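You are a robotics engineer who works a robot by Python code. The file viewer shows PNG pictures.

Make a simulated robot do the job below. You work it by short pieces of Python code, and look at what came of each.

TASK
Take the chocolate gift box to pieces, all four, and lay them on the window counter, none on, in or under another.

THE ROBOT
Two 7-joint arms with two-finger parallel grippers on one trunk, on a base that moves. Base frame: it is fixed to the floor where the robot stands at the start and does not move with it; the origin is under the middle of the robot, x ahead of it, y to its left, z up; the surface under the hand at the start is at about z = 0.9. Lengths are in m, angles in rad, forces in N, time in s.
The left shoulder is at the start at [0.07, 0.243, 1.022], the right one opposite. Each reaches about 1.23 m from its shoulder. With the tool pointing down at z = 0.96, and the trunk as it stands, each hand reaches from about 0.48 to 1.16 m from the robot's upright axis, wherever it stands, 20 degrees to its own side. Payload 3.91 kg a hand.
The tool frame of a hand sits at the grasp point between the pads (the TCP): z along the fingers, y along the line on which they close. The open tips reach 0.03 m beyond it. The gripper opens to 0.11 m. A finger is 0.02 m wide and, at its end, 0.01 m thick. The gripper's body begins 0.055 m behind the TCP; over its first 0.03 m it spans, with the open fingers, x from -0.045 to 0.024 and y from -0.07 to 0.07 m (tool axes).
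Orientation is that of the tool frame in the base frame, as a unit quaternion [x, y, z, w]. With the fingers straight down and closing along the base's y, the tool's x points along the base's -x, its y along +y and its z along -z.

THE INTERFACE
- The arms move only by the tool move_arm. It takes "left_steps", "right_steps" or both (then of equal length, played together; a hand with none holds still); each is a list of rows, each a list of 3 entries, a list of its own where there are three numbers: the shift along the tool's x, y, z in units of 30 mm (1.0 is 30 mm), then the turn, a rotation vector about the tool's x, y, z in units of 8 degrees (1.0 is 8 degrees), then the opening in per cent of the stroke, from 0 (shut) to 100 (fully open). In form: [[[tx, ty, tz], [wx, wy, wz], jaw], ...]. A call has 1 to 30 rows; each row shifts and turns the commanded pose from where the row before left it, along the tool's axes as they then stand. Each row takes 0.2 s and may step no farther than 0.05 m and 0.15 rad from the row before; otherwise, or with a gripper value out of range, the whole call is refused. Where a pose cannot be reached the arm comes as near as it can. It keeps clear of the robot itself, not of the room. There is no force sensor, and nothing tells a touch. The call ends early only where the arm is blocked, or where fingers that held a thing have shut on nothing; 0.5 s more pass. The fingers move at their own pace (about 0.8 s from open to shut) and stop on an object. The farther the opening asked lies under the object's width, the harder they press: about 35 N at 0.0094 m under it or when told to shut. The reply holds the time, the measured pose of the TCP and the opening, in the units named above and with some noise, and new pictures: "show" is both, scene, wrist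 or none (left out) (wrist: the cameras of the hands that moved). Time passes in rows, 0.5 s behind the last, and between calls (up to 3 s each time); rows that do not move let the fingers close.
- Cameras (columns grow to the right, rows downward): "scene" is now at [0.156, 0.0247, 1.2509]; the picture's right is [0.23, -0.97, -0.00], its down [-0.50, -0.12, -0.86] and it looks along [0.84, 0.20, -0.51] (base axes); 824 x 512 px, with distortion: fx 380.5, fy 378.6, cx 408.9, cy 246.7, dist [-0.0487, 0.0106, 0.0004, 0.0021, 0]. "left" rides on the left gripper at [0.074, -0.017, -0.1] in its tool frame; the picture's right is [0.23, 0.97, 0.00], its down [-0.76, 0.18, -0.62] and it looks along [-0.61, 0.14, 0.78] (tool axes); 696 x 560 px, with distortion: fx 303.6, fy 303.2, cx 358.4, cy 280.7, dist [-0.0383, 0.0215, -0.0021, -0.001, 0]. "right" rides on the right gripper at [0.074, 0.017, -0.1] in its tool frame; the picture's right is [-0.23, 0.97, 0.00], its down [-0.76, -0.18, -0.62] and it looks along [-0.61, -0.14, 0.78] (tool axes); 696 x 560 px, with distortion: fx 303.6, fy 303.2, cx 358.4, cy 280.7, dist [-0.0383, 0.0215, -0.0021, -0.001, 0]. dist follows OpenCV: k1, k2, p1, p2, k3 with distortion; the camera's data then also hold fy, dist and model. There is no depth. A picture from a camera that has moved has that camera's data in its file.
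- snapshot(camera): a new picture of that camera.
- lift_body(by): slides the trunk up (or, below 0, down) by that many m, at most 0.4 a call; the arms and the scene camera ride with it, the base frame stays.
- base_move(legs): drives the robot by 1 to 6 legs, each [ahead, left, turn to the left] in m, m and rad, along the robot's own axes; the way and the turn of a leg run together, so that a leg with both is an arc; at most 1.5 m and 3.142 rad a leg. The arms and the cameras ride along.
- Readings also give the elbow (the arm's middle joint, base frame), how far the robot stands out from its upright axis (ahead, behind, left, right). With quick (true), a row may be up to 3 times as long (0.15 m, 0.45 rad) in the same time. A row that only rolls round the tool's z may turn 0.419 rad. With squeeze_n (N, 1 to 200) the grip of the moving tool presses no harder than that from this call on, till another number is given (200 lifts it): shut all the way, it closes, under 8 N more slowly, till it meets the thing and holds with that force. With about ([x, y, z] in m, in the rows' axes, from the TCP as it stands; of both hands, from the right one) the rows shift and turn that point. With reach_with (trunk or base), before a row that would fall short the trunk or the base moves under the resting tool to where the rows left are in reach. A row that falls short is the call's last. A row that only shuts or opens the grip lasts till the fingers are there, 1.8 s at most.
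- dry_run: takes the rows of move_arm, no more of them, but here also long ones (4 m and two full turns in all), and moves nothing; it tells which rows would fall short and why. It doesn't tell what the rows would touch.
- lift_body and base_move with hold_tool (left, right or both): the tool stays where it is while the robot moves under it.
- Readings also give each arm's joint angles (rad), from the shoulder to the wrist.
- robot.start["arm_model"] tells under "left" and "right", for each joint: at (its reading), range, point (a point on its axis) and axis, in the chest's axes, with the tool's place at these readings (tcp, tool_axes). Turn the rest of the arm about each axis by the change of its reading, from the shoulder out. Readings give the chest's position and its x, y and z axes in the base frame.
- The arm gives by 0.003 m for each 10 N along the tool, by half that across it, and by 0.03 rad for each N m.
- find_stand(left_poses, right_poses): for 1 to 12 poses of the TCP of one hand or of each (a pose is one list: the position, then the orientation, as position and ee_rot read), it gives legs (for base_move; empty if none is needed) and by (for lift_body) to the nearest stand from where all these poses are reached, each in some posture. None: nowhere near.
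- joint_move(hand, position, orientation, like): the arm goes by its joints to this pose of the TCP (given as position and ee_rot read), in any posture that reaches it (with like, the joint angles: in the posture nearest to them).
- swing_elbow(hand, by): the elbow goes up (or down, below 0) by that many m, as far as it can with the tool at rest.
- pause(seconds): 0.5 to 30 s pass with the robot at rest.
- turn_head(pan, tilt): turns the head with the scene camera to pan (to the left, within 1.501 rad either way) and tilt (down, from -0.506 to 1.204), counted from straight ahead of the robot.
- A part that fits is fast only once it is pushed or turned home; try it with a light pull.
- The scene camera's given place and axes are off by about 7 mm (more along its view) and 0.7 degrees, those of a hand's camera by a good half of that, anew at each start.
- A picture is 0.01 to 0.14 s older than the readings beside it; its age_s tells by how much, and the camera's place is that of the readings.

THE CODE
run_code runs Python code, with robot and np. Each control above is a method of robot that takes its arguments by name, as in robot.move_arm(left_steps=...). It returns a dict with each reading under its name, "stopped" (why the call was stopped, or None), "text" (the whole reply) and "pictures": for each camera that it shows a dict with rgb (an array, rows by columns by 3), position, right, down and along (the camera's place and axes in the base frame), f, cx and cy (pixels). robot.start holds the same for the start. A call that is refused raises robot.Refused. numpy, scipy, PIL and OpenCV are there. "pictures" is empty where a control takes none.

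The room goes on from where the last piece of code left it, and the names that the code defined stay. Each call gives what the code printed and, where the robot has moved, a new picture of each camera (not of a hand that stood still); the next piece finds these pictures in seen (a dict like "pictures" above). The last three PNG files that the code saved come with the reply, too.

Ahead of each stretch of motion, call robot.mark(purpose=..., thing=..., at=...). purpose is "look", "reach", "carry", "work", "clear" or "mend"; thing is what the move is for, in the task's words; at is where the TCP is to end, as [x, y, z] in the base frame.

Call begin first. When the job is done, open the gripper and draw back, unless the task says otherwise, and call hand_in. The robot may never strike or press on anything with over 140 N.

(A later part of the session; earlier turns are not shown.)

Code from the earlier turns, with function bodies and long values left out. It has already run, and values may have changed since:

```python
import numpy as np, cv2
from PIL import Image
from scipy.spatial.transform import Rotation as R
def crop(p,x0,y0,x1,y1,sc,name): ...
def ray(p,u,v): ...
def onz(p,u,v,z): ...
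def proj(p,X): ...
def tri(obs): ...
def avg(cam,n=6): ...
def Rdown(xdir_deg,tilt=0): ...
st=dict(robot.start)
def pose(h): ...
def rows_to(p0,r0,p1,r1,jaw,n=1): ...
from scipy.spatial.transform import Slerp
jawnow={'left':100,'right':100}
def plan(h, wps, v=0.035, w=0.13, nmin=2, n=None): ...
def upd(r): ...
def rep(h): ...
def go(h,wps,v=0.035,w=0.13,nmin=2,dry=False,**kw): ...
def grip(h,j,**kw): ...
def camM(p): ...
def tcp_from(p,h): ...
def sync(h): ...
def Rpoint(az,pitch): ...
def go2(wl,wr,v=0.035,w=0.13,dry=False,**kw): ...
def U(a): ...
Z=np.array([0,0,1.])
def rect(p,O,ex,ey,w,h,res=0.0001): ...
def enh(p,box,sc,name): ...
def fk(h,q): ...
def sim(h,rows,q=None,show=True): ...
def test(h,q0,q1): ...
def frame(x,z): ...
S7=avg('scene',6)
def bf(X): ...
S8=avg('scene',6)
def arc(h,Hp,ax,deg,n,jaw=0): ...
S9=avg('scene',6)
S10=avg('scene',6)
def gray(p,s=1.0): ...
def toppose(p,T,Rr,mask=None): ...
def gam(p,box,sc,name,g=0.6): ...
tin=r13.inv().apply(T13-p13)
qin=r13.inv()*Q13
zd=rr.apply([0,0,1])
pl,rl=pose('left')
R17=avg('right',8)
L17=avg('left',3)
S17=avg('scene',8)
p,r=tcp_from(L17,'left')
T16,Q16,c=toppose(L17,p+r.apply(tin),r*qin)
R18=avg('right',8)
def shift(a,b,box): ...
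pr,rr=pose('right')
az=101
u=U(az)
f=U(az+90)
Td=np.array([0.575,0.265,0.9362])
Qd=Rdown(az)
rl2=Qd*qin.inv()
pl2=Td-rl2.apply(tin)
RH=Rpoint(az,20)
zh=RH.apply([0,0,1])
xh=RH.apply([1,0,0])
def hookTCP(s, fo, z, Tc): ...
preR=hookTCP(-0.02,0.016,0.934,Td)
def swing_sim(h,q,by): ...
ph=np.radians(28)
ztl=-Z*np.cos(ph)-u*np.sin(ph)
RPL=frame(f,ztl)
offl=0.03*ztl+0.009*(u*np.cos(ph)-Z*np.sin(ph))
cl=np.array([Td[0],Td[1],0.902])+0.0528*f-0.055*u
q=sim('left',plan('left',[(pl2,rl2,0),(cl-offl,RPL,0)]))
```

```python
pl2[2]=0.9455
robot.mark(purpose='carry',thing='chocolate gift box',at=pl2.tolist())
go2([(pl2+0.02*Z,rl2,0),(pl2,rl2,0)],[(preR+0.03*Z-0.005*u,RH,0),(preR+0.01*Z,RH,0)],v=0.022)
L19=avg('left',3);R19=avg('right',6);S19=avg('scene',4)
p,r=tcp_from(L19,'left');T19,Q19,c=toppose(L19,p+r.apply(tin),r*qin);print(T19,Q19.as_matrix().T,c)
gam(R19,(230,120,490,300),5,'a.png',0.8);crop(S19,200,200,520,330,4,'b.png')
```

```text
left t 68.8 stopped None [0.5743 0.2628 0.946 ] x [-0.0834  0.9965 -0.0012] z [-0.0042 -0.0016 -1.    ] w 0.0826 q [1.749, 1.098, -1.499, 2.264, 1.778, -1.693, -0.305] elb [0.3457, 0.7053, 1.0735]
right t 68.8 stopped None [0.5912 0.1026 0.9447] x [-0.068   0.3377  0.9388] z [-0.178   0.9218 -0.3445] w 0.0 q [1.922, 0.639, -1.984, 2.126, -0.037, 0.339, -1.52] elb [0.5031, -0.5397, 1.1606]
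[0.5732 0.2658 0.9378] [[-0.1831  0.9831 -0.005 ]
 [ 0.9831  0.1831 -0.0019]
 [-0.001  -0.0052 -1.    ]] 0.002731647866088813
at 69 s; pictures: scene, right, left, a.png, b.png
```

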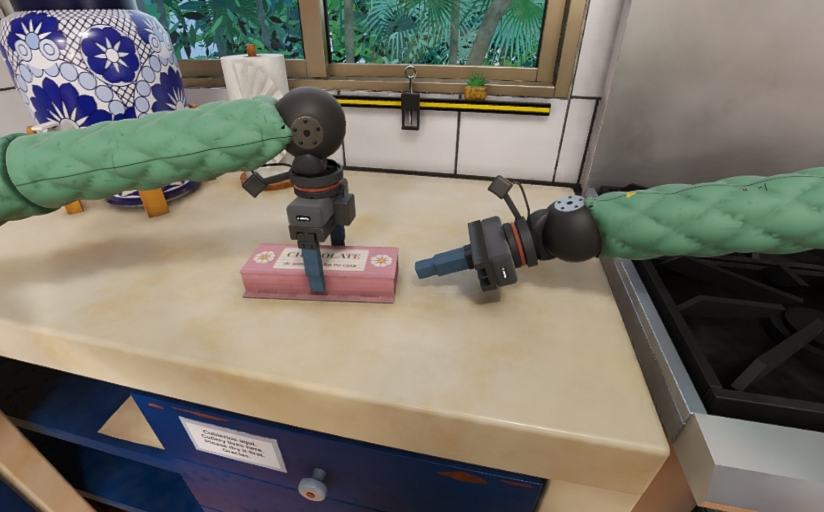

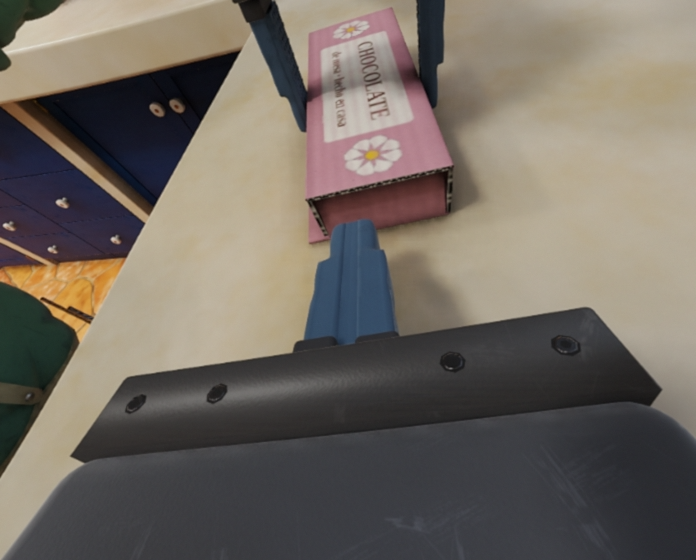

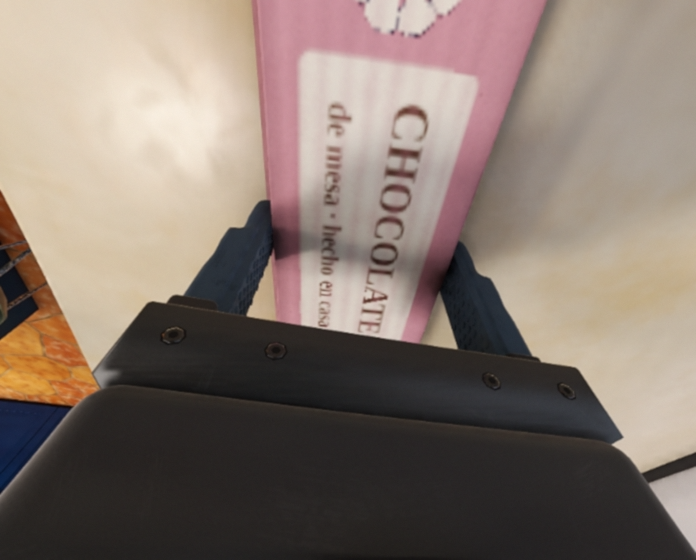

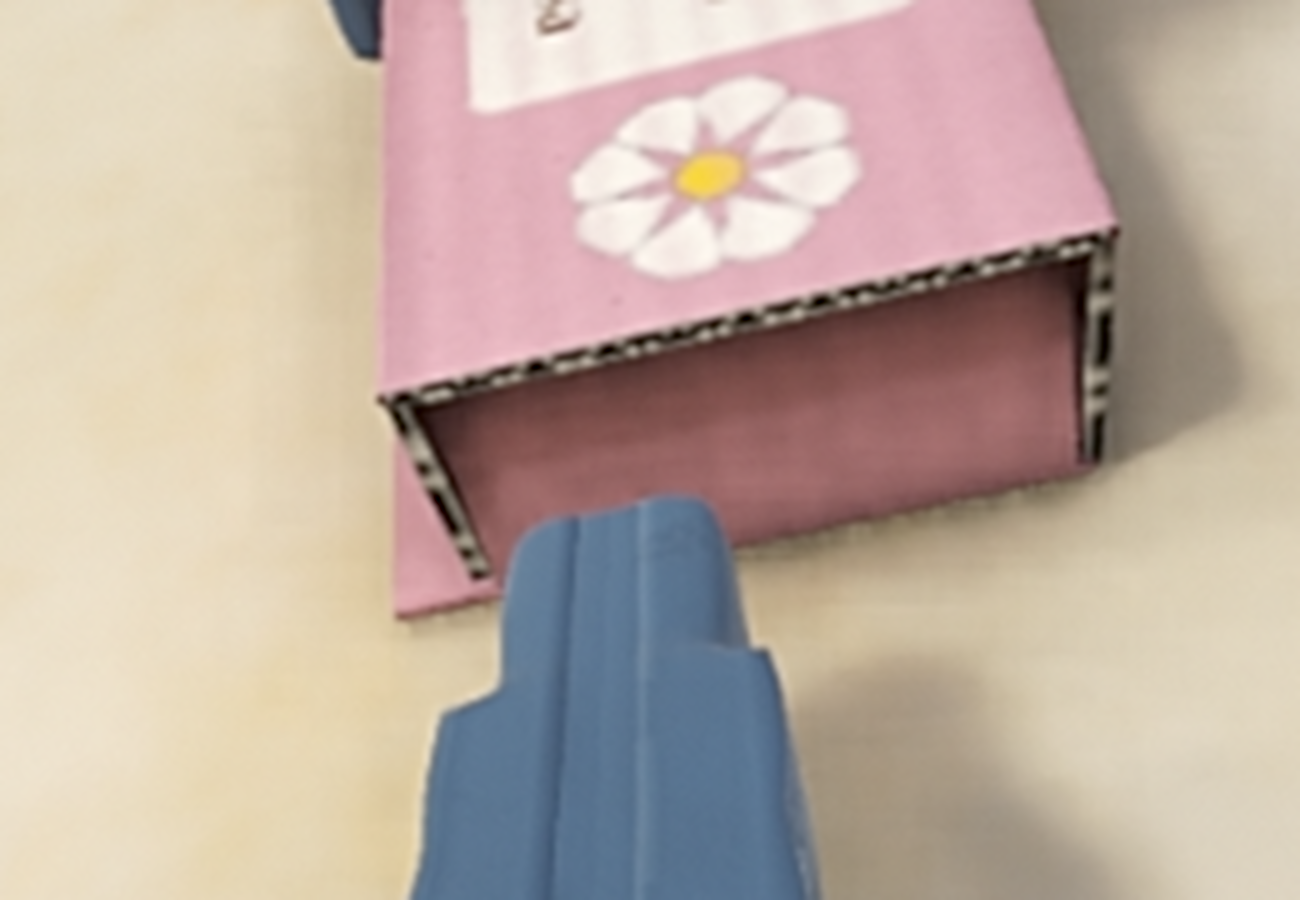

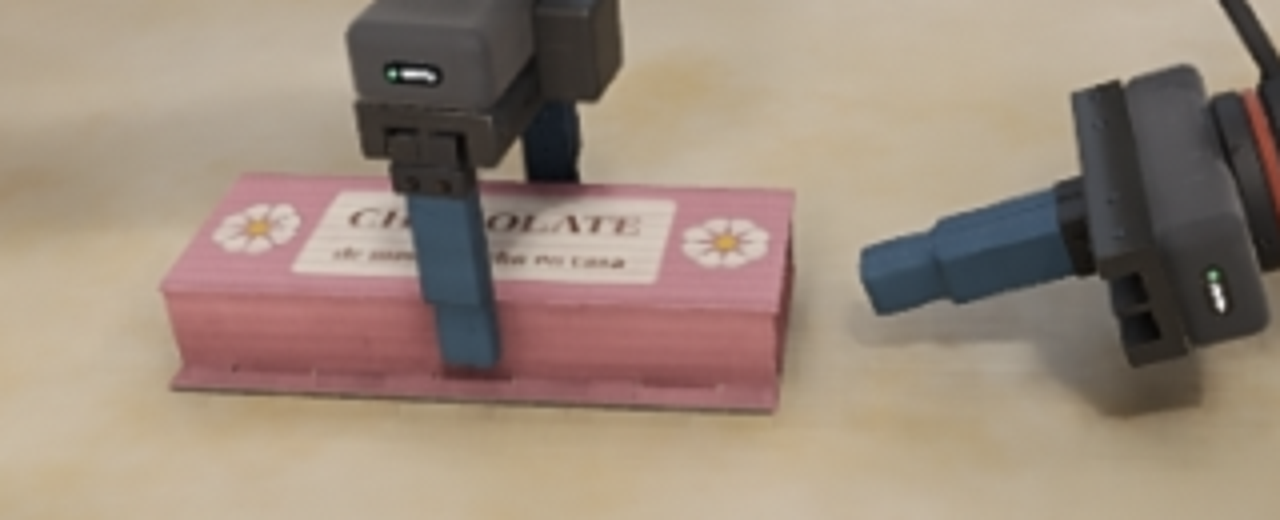

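```python
az=100.6;u=U(az);f=U(az+90);Tc=T19.copy()
def bf(X): return np.array([(X-Tc)@u,(X-Tc)@f,X[2]])
for n,o,z in (('TF',[(R19,230+378/5-.5,120+400/5-.5),(S19,200+783/4-.5,200+311/4-.5)],0.937),('TB',[(R19,230+1118/5-.5,120+228/5-.5),(S19,200+796/4-.5,200+190/4-.5)],0.936),('FL',[(R19,230+395/5-.5,120+615/5-.5),(S19,200+775/4-.5,200+408/4-.5)],0.902)):
    X,e=tri(o);print(n,bf(X),e,bf(onz(*o[0],z)))
    d=ray(*o[0]);P0=R19['position'];print('   on end plane',bf(P0+d*(-0.110-(P0-Tc)@u)/(d@u)))
sync('right');pr,rr=pose('right');print('upper tip corner',bf(pr+rr.apply([0.01,0,0.03])))
```

```text
TF [-0.1122  0.0399  0.9387] [array([-0.8,  5. ]), array([-1.3, -1.4])] [-0.1067  0.0402  0.937 ]
   on end plane [-0.11    0.039   0.9399]
TB [-0.1107 -0.0366  0.9394] [array([-1.4,  4.4]), array([-0.7, -1.2])] [-0.1039 -0.0391  0.936 ]
   on end plane [-0.11   -0.0374  0.9413]
FL [-0.1102  0.0508  0.9036] [array([-0.5,  2.6]), array([-0.9, -0.8])] [-0.1068  0.0512  0.902 ]
   on end plane [-0.11    0.0497  0.9057]
upper tip corner [-0.1312  0.0143  0.9422]
at 69 s; pictures: none, as the robot has not moved
```

```python
RH=Rpoint(az,20);zh=RH.apply([0,0,1]);xh=RH.apply([1,0,0])
def hk(s,fo,z): return np.array([Tc[0],Tc[1],z])+s*u+fo*f-0.03*zh-0.01*xh
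robot.mark(purpose='reach',thing='lid of the chocolate gift box',at=hk(-0.093,0.018,0.928).tolist())
go('right',[(hk(-0.114,0.018,0.930),RH,0),(hk(-0.093,0.018,0.928),RH,0)],v=0.008)
L20=avg('left',3);R20=avg('right',6);S20=avg('scene',4)
p,r=tcp_from(L20,'left');T20,Q20,c=toppose(L20,T19,Q19);print(T20,Q20.as_matrix().T,c)
sync('right');pr,rr=pose('right');print('upper tip corner',bf(pr+rr.apply([0.01,0,0.03])))
gam(R20,(240,130,500,310),5,'a.png',0.8);crop(S20,200,200,520,330,4,'b.png')
```

```text
right t 70.8 stopped None [0.5787 0.1383 0.9279] x [-0.0624  0.3433  0.9372] z [-0.172   0.9212 -0.3489] w 0.0 q [1.89, 0.576, -1.97, 2.128, -0.045, 0.262, -1.506] elb [0.5236, -0.5098, 1.1548]
[0.5731 0.2662 0.9378] [[-0.1838  0.9829 -0.0055]
 [ 0.983   0.1838 -0.0037]
 [-0.0026 -0.0061 -1.    ]] 0.0029010374285415304
upper tip corner [-0.0946  0.0191  0.9285]
at 71 s; pictures: scene, right, a.png, b.png
```

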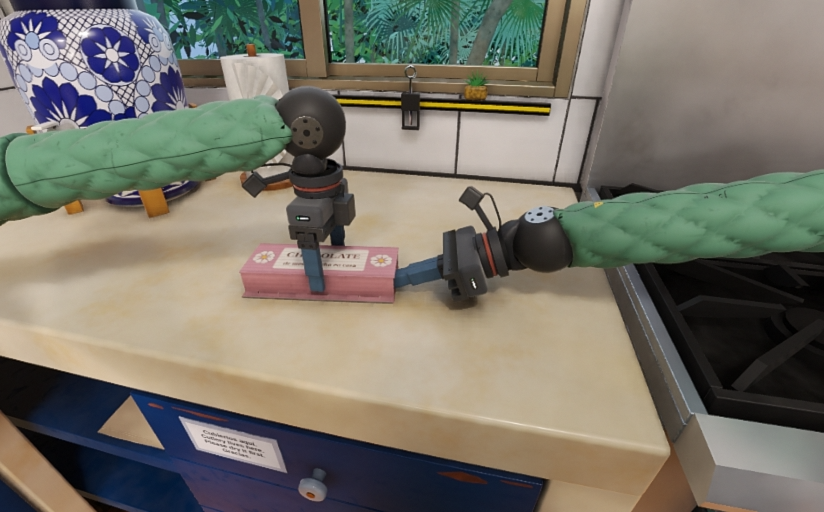

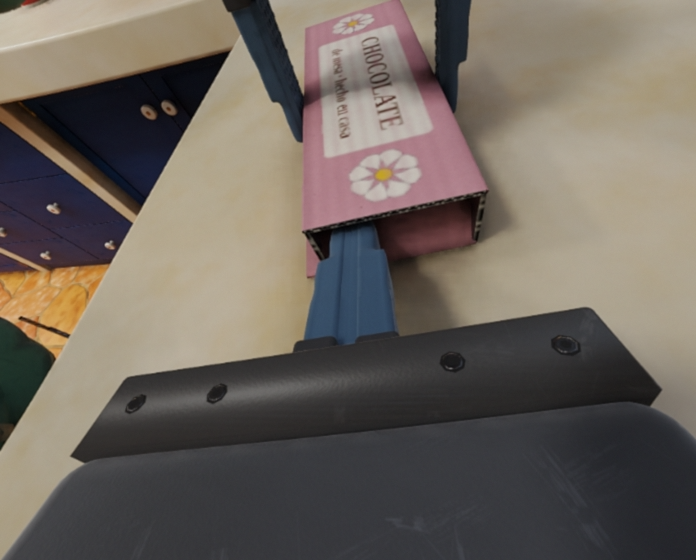

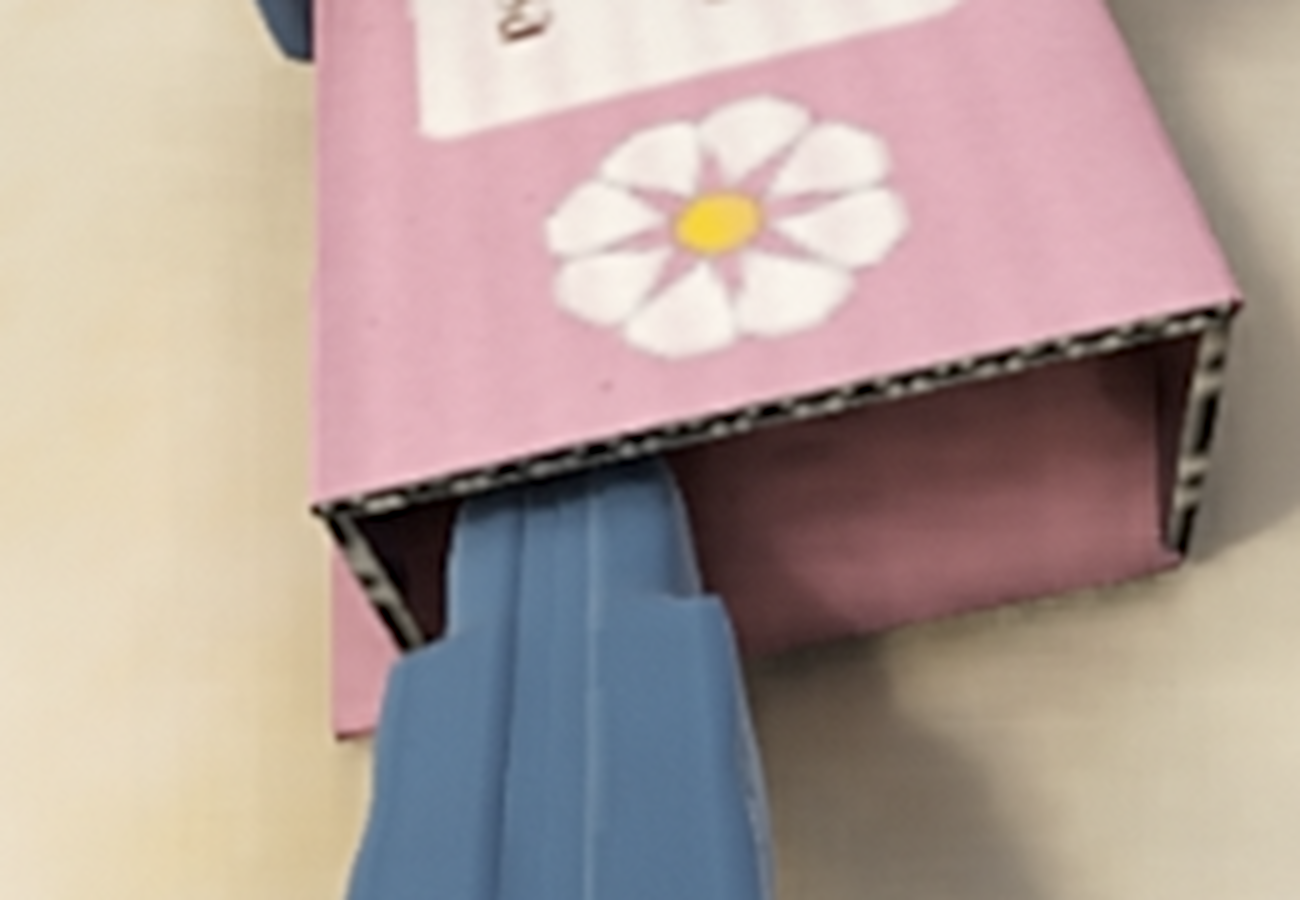

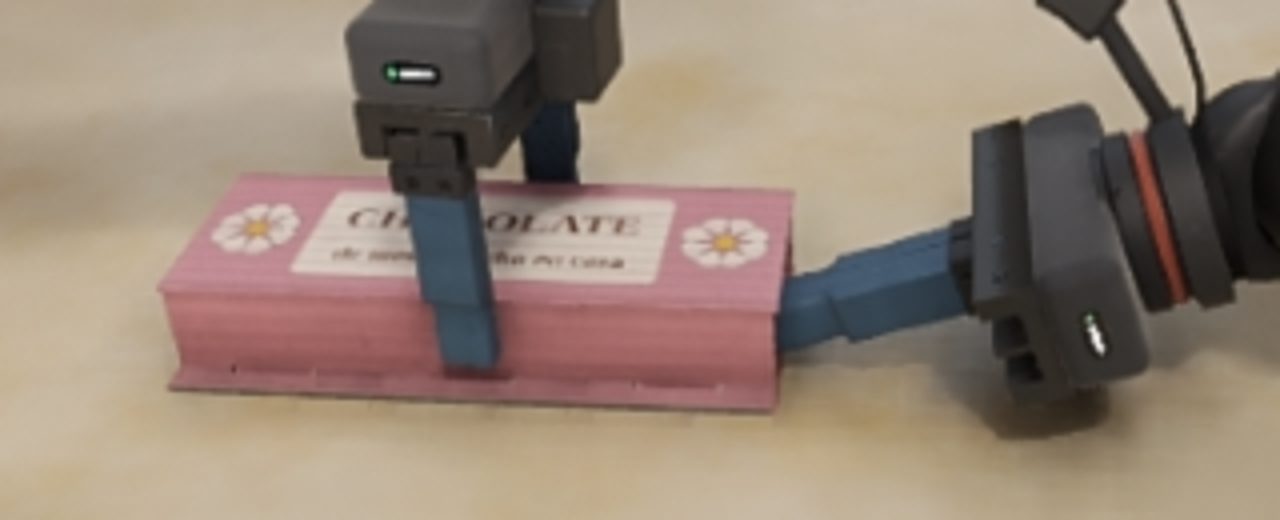

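```python
ph=np.radians(28);ztl=-Z*np.cos(ph)-u*np.sin(ph);RPL=frame(f,ztl);offl=0.03*ztl+0.009*(u*np.cos(ph)-Z*np.sin(ph))
cl=np.array([Tc[0],Tc[1],0.902])+0.0528*f-0.05*u
sync('left');pl,rl=pose('left')
prel=cl-offl+0.02*Z+0.005*f
rm=Slerp([0,1],R.concatenate([rl,RPL]))
W=[(pl+0.04*Z,rl,92),(prel+0.04*Z+0.003*f,rm(0.92),0),(prel,RPL,0)]
go('left',W,dry=True)
robot.mark(purpose='reach',thing='ledge of the chocolate gift box',at=(cl-offl).tolist())
grip('left',92)
go('left',W,v=0.025,squeeze_n=35)
L21=avg('left',4);R21=avg('right',6);S21=avg('scene',4)
crop(L21,60,60,560,340,2.7,'a.png');crop(R21,170,0,520,310,3.5,'b.png')
```

```text
16 every row is in reach
left t 71.4 stopped None [0.5738 0.2651 0.9459] x [-0.0834  0.9965 -0.0011] z [-0.007  -0.0017 -1.    ] w 0.1006 q [1.747, 1.098, -1.499, 2.264, 1.78, -1.693, -0.304] elb [0.3453, 0.7053, 1.071]
left t 75.3 stopped None [0.5262 0.2116 0.9532] x [-0.9828 -0.1845  0.0009] z [ 0.0859 -0.4617 -0.8828] w 0.0 q [1.756, 1.237, -1.511, 2.403, 1.881, -1.203, 1.353] elb [0.2784, 0.7407, 1.0639]
at 75 s; pictures: scene, left, a.png, b.png
```

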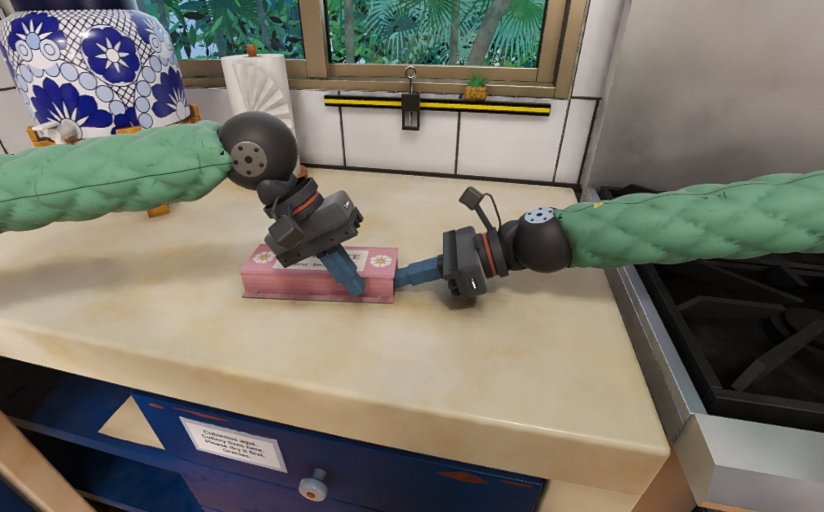

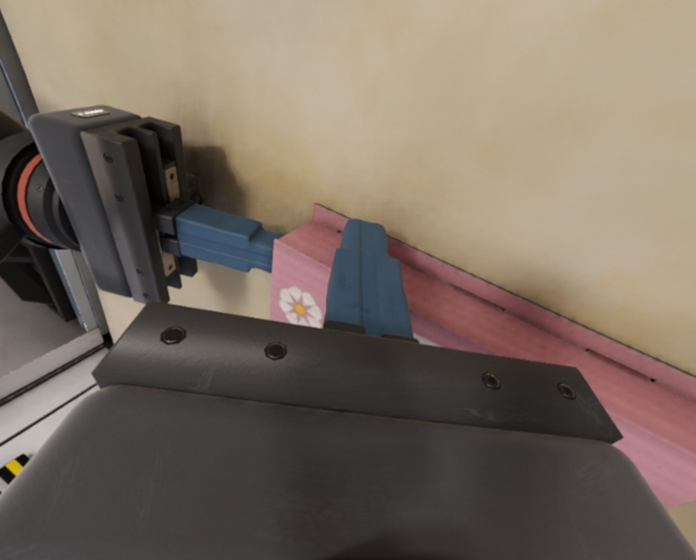

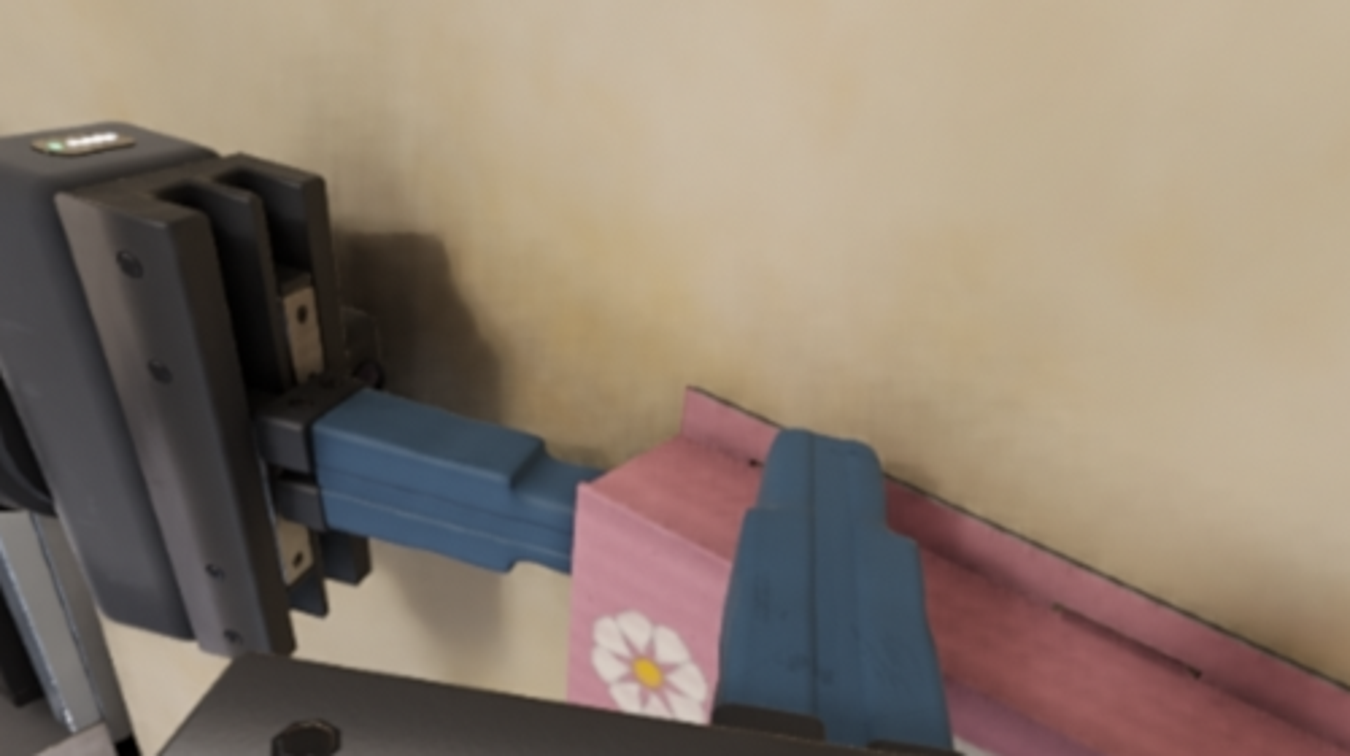

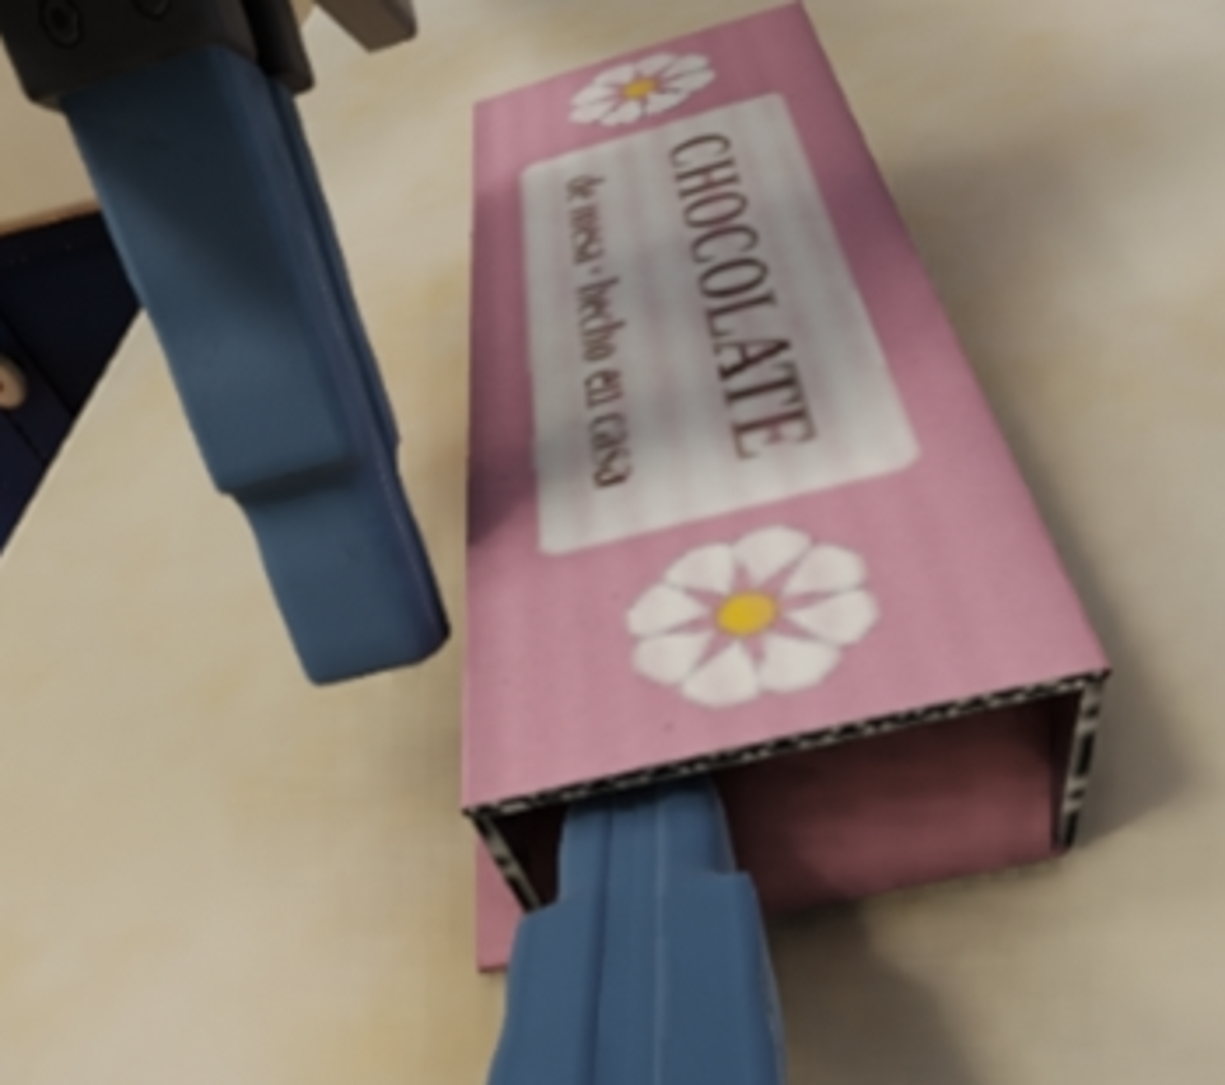

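```python
sync('left');pl,rl=pose('left');print(bf(pl+offl),bf(onz(L21,314.5,203,0.902)),bf(onz(L21,560,313,0.902)),bf(onz(L21,274,239,0.937)))
tgt=cl-offl-0.007*Z+0.0003*f
robot.mark(purpose='work',thing='ledge of the chocolate gift box',at=(cl-offl).tolist())
go('left',[(tgt+0.014*Z,RPL,0),(tgt,RPL,0)],v=0.008)
sync('left');print(bf(pose('left')[0]+offl))
L22=avg('left',3);R22=avg('right',3);S22=avg('scene',4)
def nudge(h,d,n=3,rv=None,**kw):
    p,r=pose(h);r1=r if rv is None else R.from_rotvec(rv)*r
    x=upd(robot.move_arm(**{h+'_steps':rows_to(p,r,p+np.array(d),r1,jawnow[h],n)},**kw));rep(h);return x
sync('right');pr,rr=pose('right')
robot.mark(purpose='work',thing='lid of the chocolate gift box',at=(pr+0.012*Z).tolist())
nudge('right',0.012*Z+0.002*u,4)
sync('left');sync('right');print(bf(pose('left')[0]+offl),pose('right')[0]-pr)
L23=avg('left',4);R23=avg('right',6);S23=avg('scene',4)
crop(L23,160,120,690,420,2.6,'a.png');crop(R23,220,60,520,330,4,'b.png')
```

```text
[-0.0512  0.0568  0.9213] [-0.1006  0.0501  0.902 ] [0.0431 0.0529 0.902 ] [-0.1009  0.0393  0.937 ]
left t 76.5 stopped None [0.5272 0.2128 0.9329] x [-0.9827 -0.185  -0.0093] z [ 0.0951 -0.4609 -0.8824] w 0.0 q [1.745, 1.244, -1.553, 2.409, 1.836, -1.166, 1.339] elb [0.2772, 0.7456, 1.0605]
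[-0.0511  0.055   0.901 ]
right t 77.5 stopped None [0.5791 0.1406 0.9365] x [-0.0611  0.3386  0.9389] z [-0.1733  0.9228 -0.3441] w 0.0 q [1.899, 0.572, -1.963, 2.126, -0.042, 0.264, -1.496] elb [0.5236, -0.5074, 1.1631]
[-0.0502  0.0525  0.9009] [-0.0012  0.0021  0.0087]
at 78 s; pictures: scene, right, left, a.png, b.png
```

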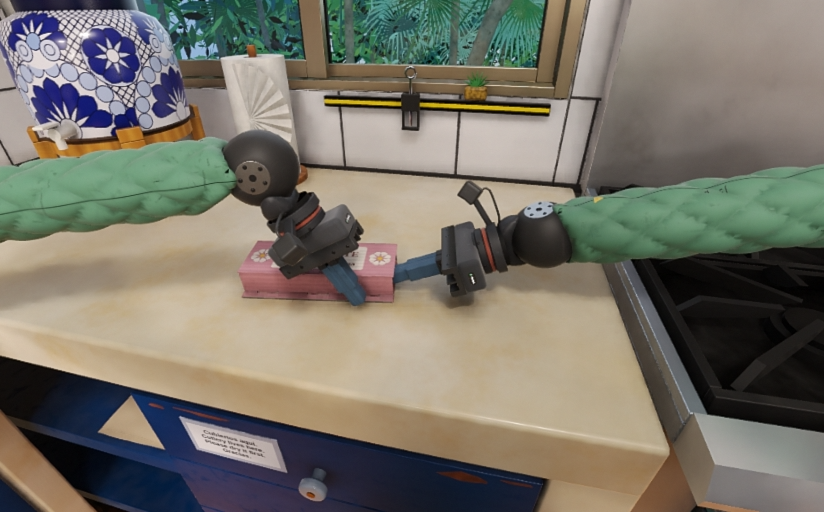

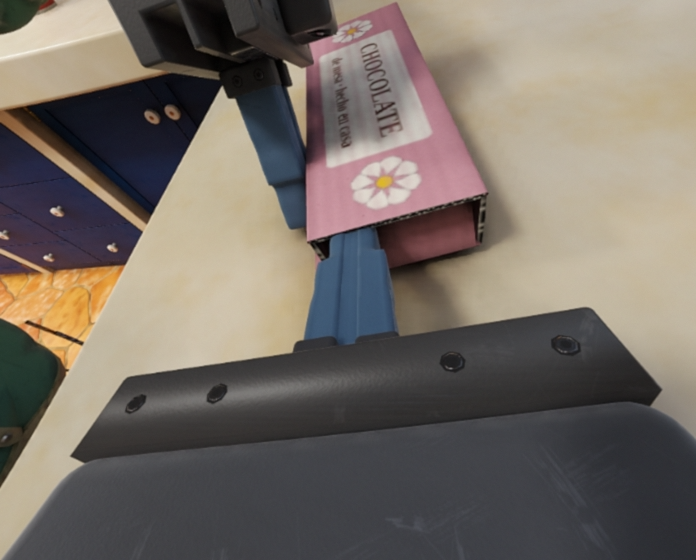

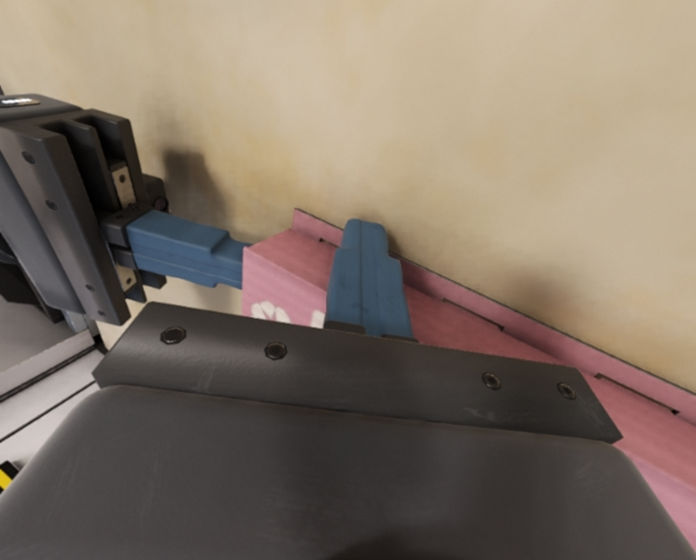

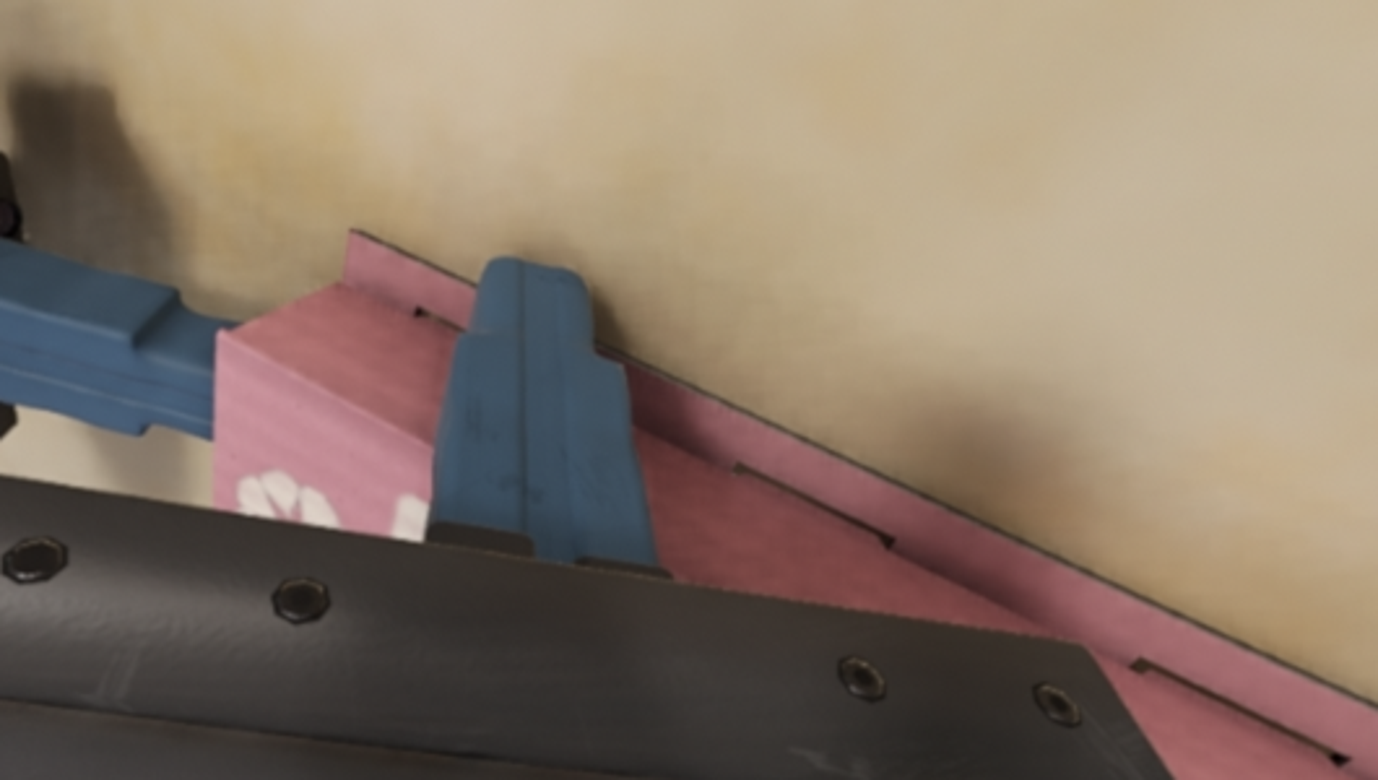

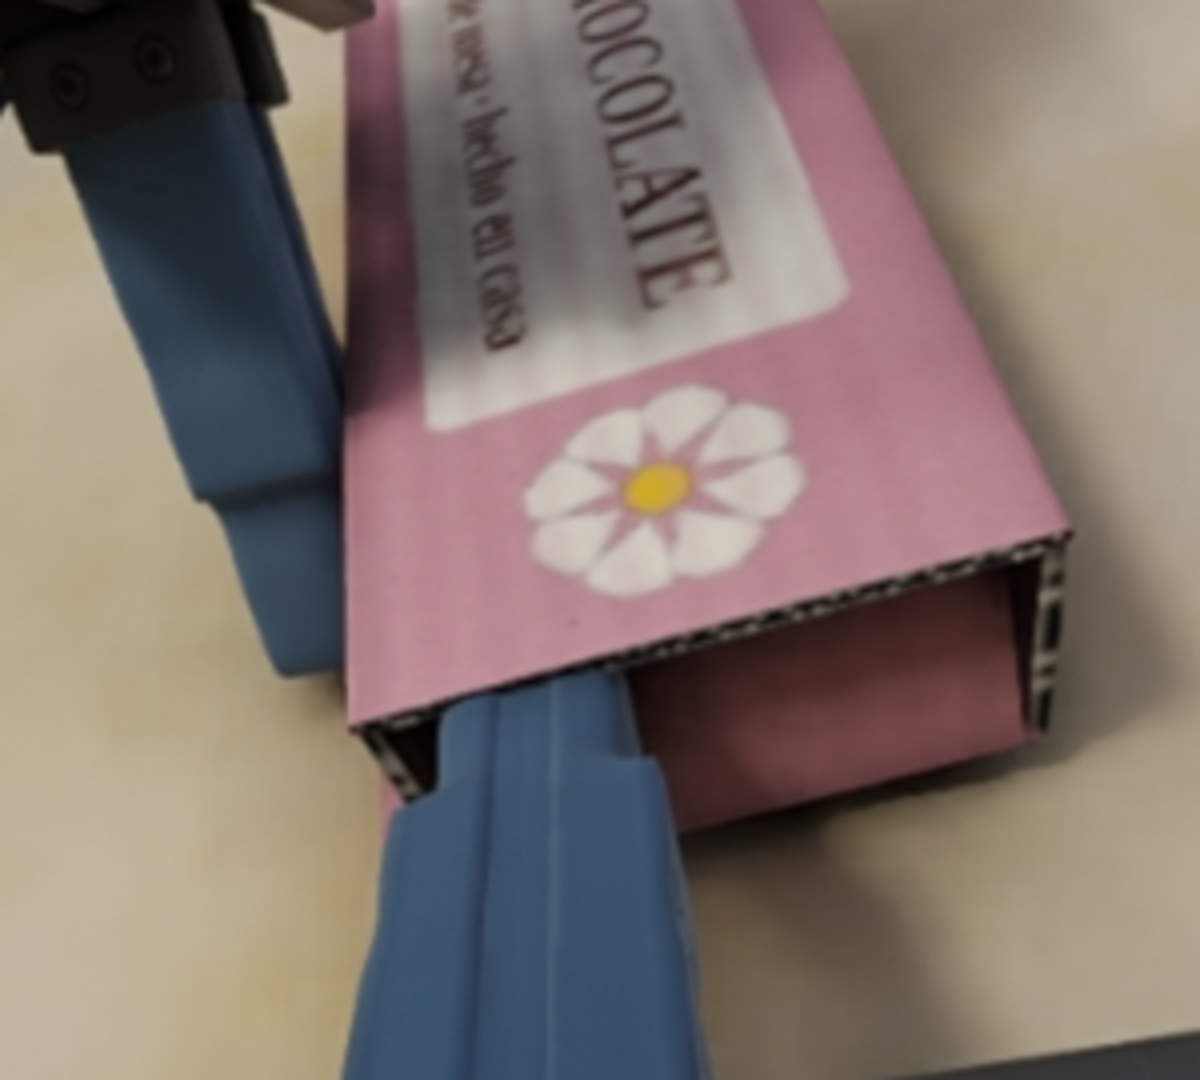

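```python
out=[]
for Rp in (R22,R23):
    O=np.array([Tc[0],Tc[1],0.955])-0.1062*u+0.062*f
    im=rect(Rp,O,-f,-Z,0.115,0.06,0.0001)
    out.append(((im/230.).clip(0,1)**0.65*255).astype(np.uint8))
Image.fromarray(np.vstack(out)).save('a.png')
Image.fromarray(np.vstack([np.array(Image.fromarray(p['rgb'].astype(np.uint8)).crop((230,230,450,315)).resize((1320,510),Image.BICUBIC)) for p in (S22,S23)])).save('b.png')
Image.fromarray(np.vstack([np.array(Image.fromarray(p['rgb'].astype(np.uint8)).crop((200,195,530,345)).resize((1320,600),Image.BICUBIC)) for p in (L22,L23)])).save('c.png')
```

```text
at 78 s; pictures: a.png, b.png, c.png
```

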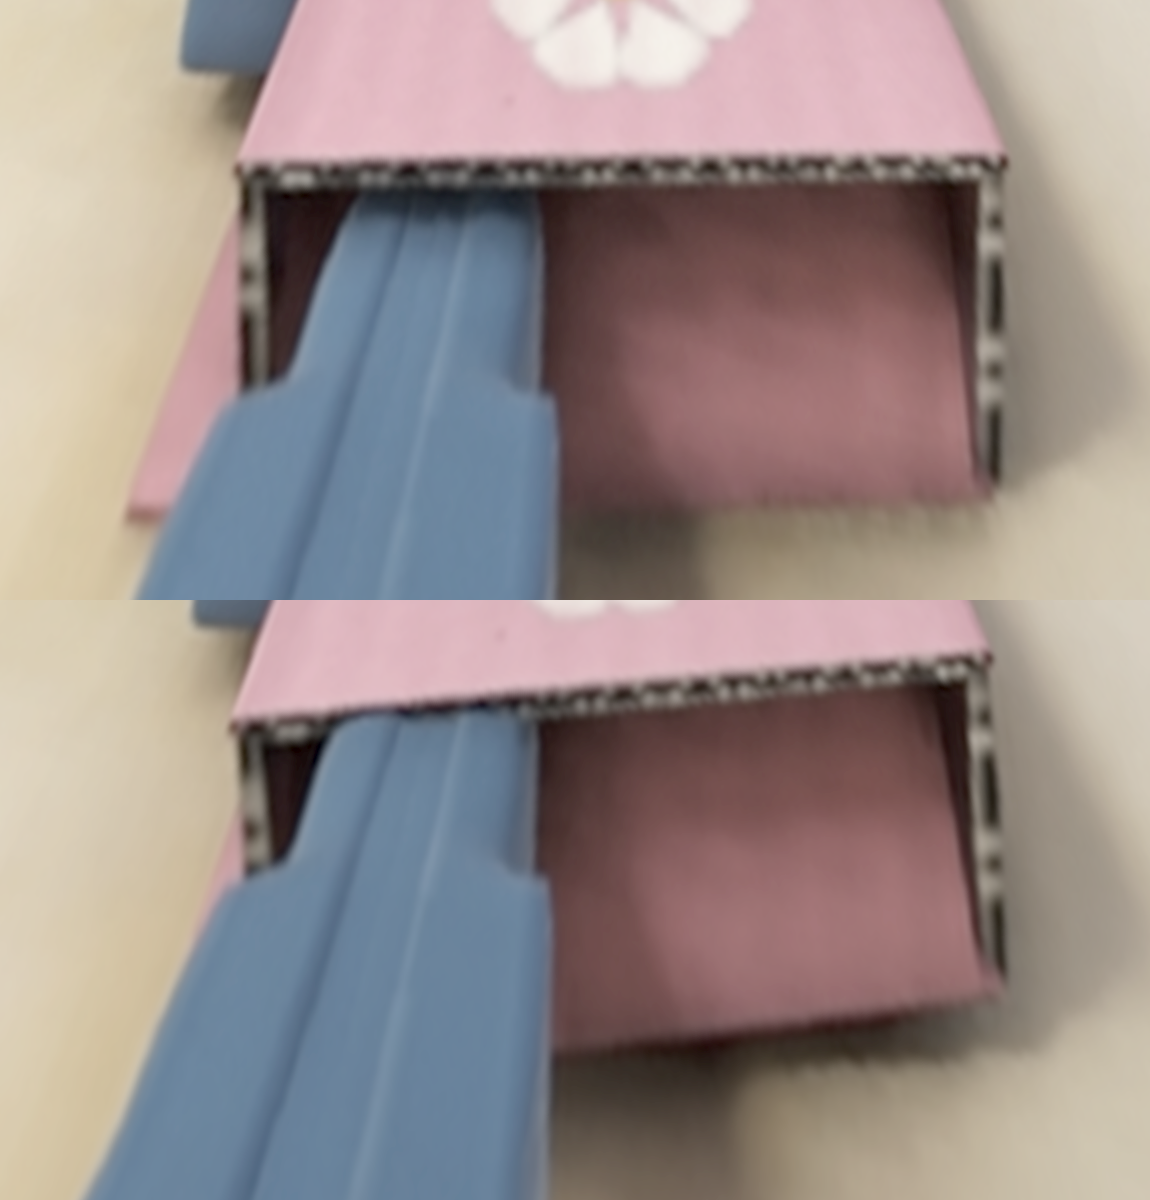

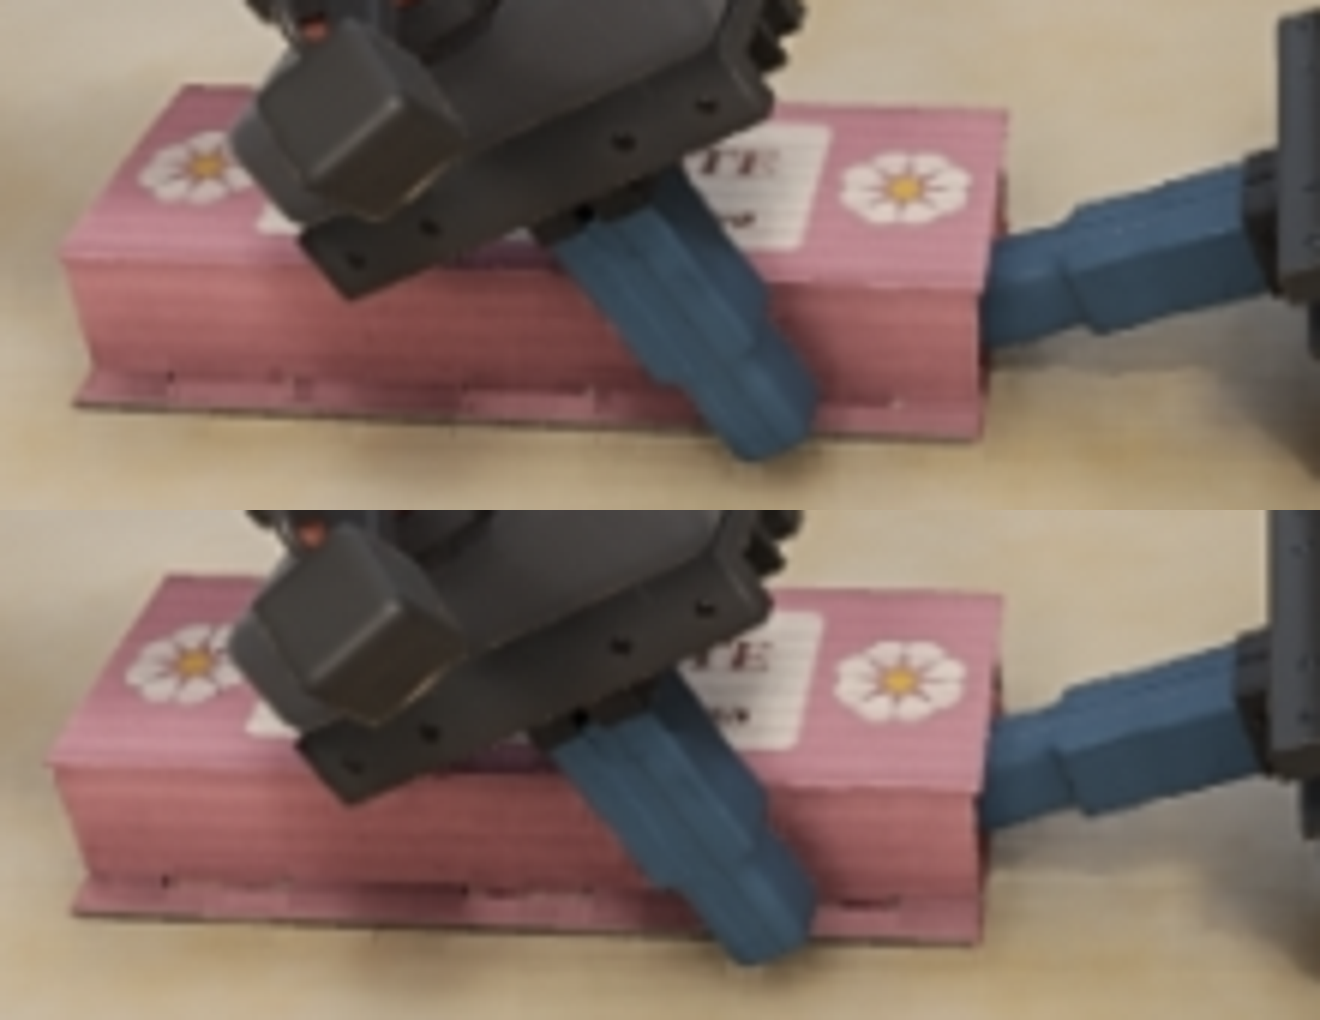

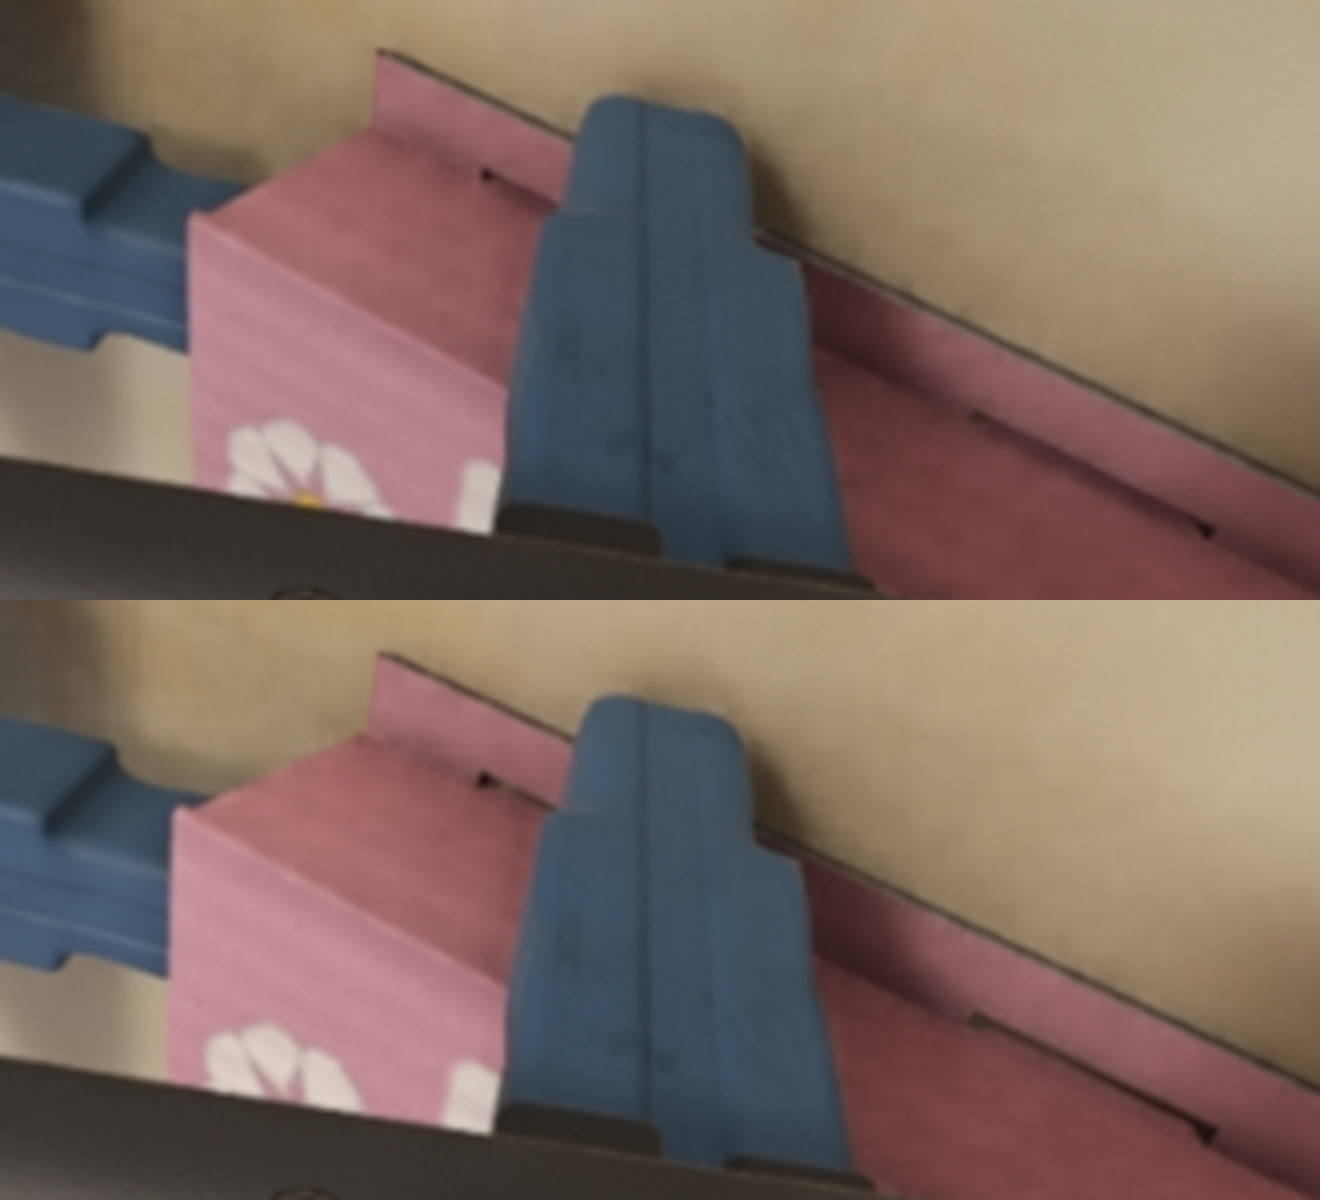

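```python
sync('left');sync('right');pl,rl=pose('left');pr1,rr=pose('right')
robot.mark(purpose='work',thing='lid of the chocolate gift box',at=(pr1+0.008*Z).tolist())
a=rows_to(pl,rl,pl-0.004*Z,rl,0,1)+[[[0,0,0],[0,0,0],0]]*3
b=rows_to(pr1,rr,pr1+0.008*Z+0.002*u+0.002*f,rr,0,4)
upd(robot.move_arm(left_steps=a,right_steps=b));rep('left');rep('right')
sync('left');sync('right');print(bf(pose('left')[0]+offl),pose('right')[0]-pr)
L24=avg('left',4);R24=avg('right',6);S24=avg('scene',4)
crop(L24,160,120,690,420,2.6,'a.png');crop(R24,220,60,520,330,4,'b.png');crop(S24,230,220,450,320,6,'c.png')
```

```text
left t 78.7 stopped None [0.5294 0.2148 0.9333] x [-0.9811 -0.1917 -0.0273] z [ 0.1154 -0.4659 -0.8773] w 0.0 q [1.745, 1.251, -1.55, 2.414, 1.824, -1.159, 1.34] elb [0.2714, 0.7416, 1.0589]
right t 78.7 stopped None [0.5762 0.1414 0.9424] x [-0.0648  0.3486  0.935 ] z [-0.1713  0.9192 -0.3546] w 0.0 q [1.929, 0.564, -1.981, 2.129, -0.002, 0.26, -1.517] elb [0.5202, -0.5032, 1.1754]
[-0.049   0.0521  0.902 ] [-0.0021  0.0024  0.0145]
at 79 s; pictures: scene, right, a.png, b.png, c.png
```

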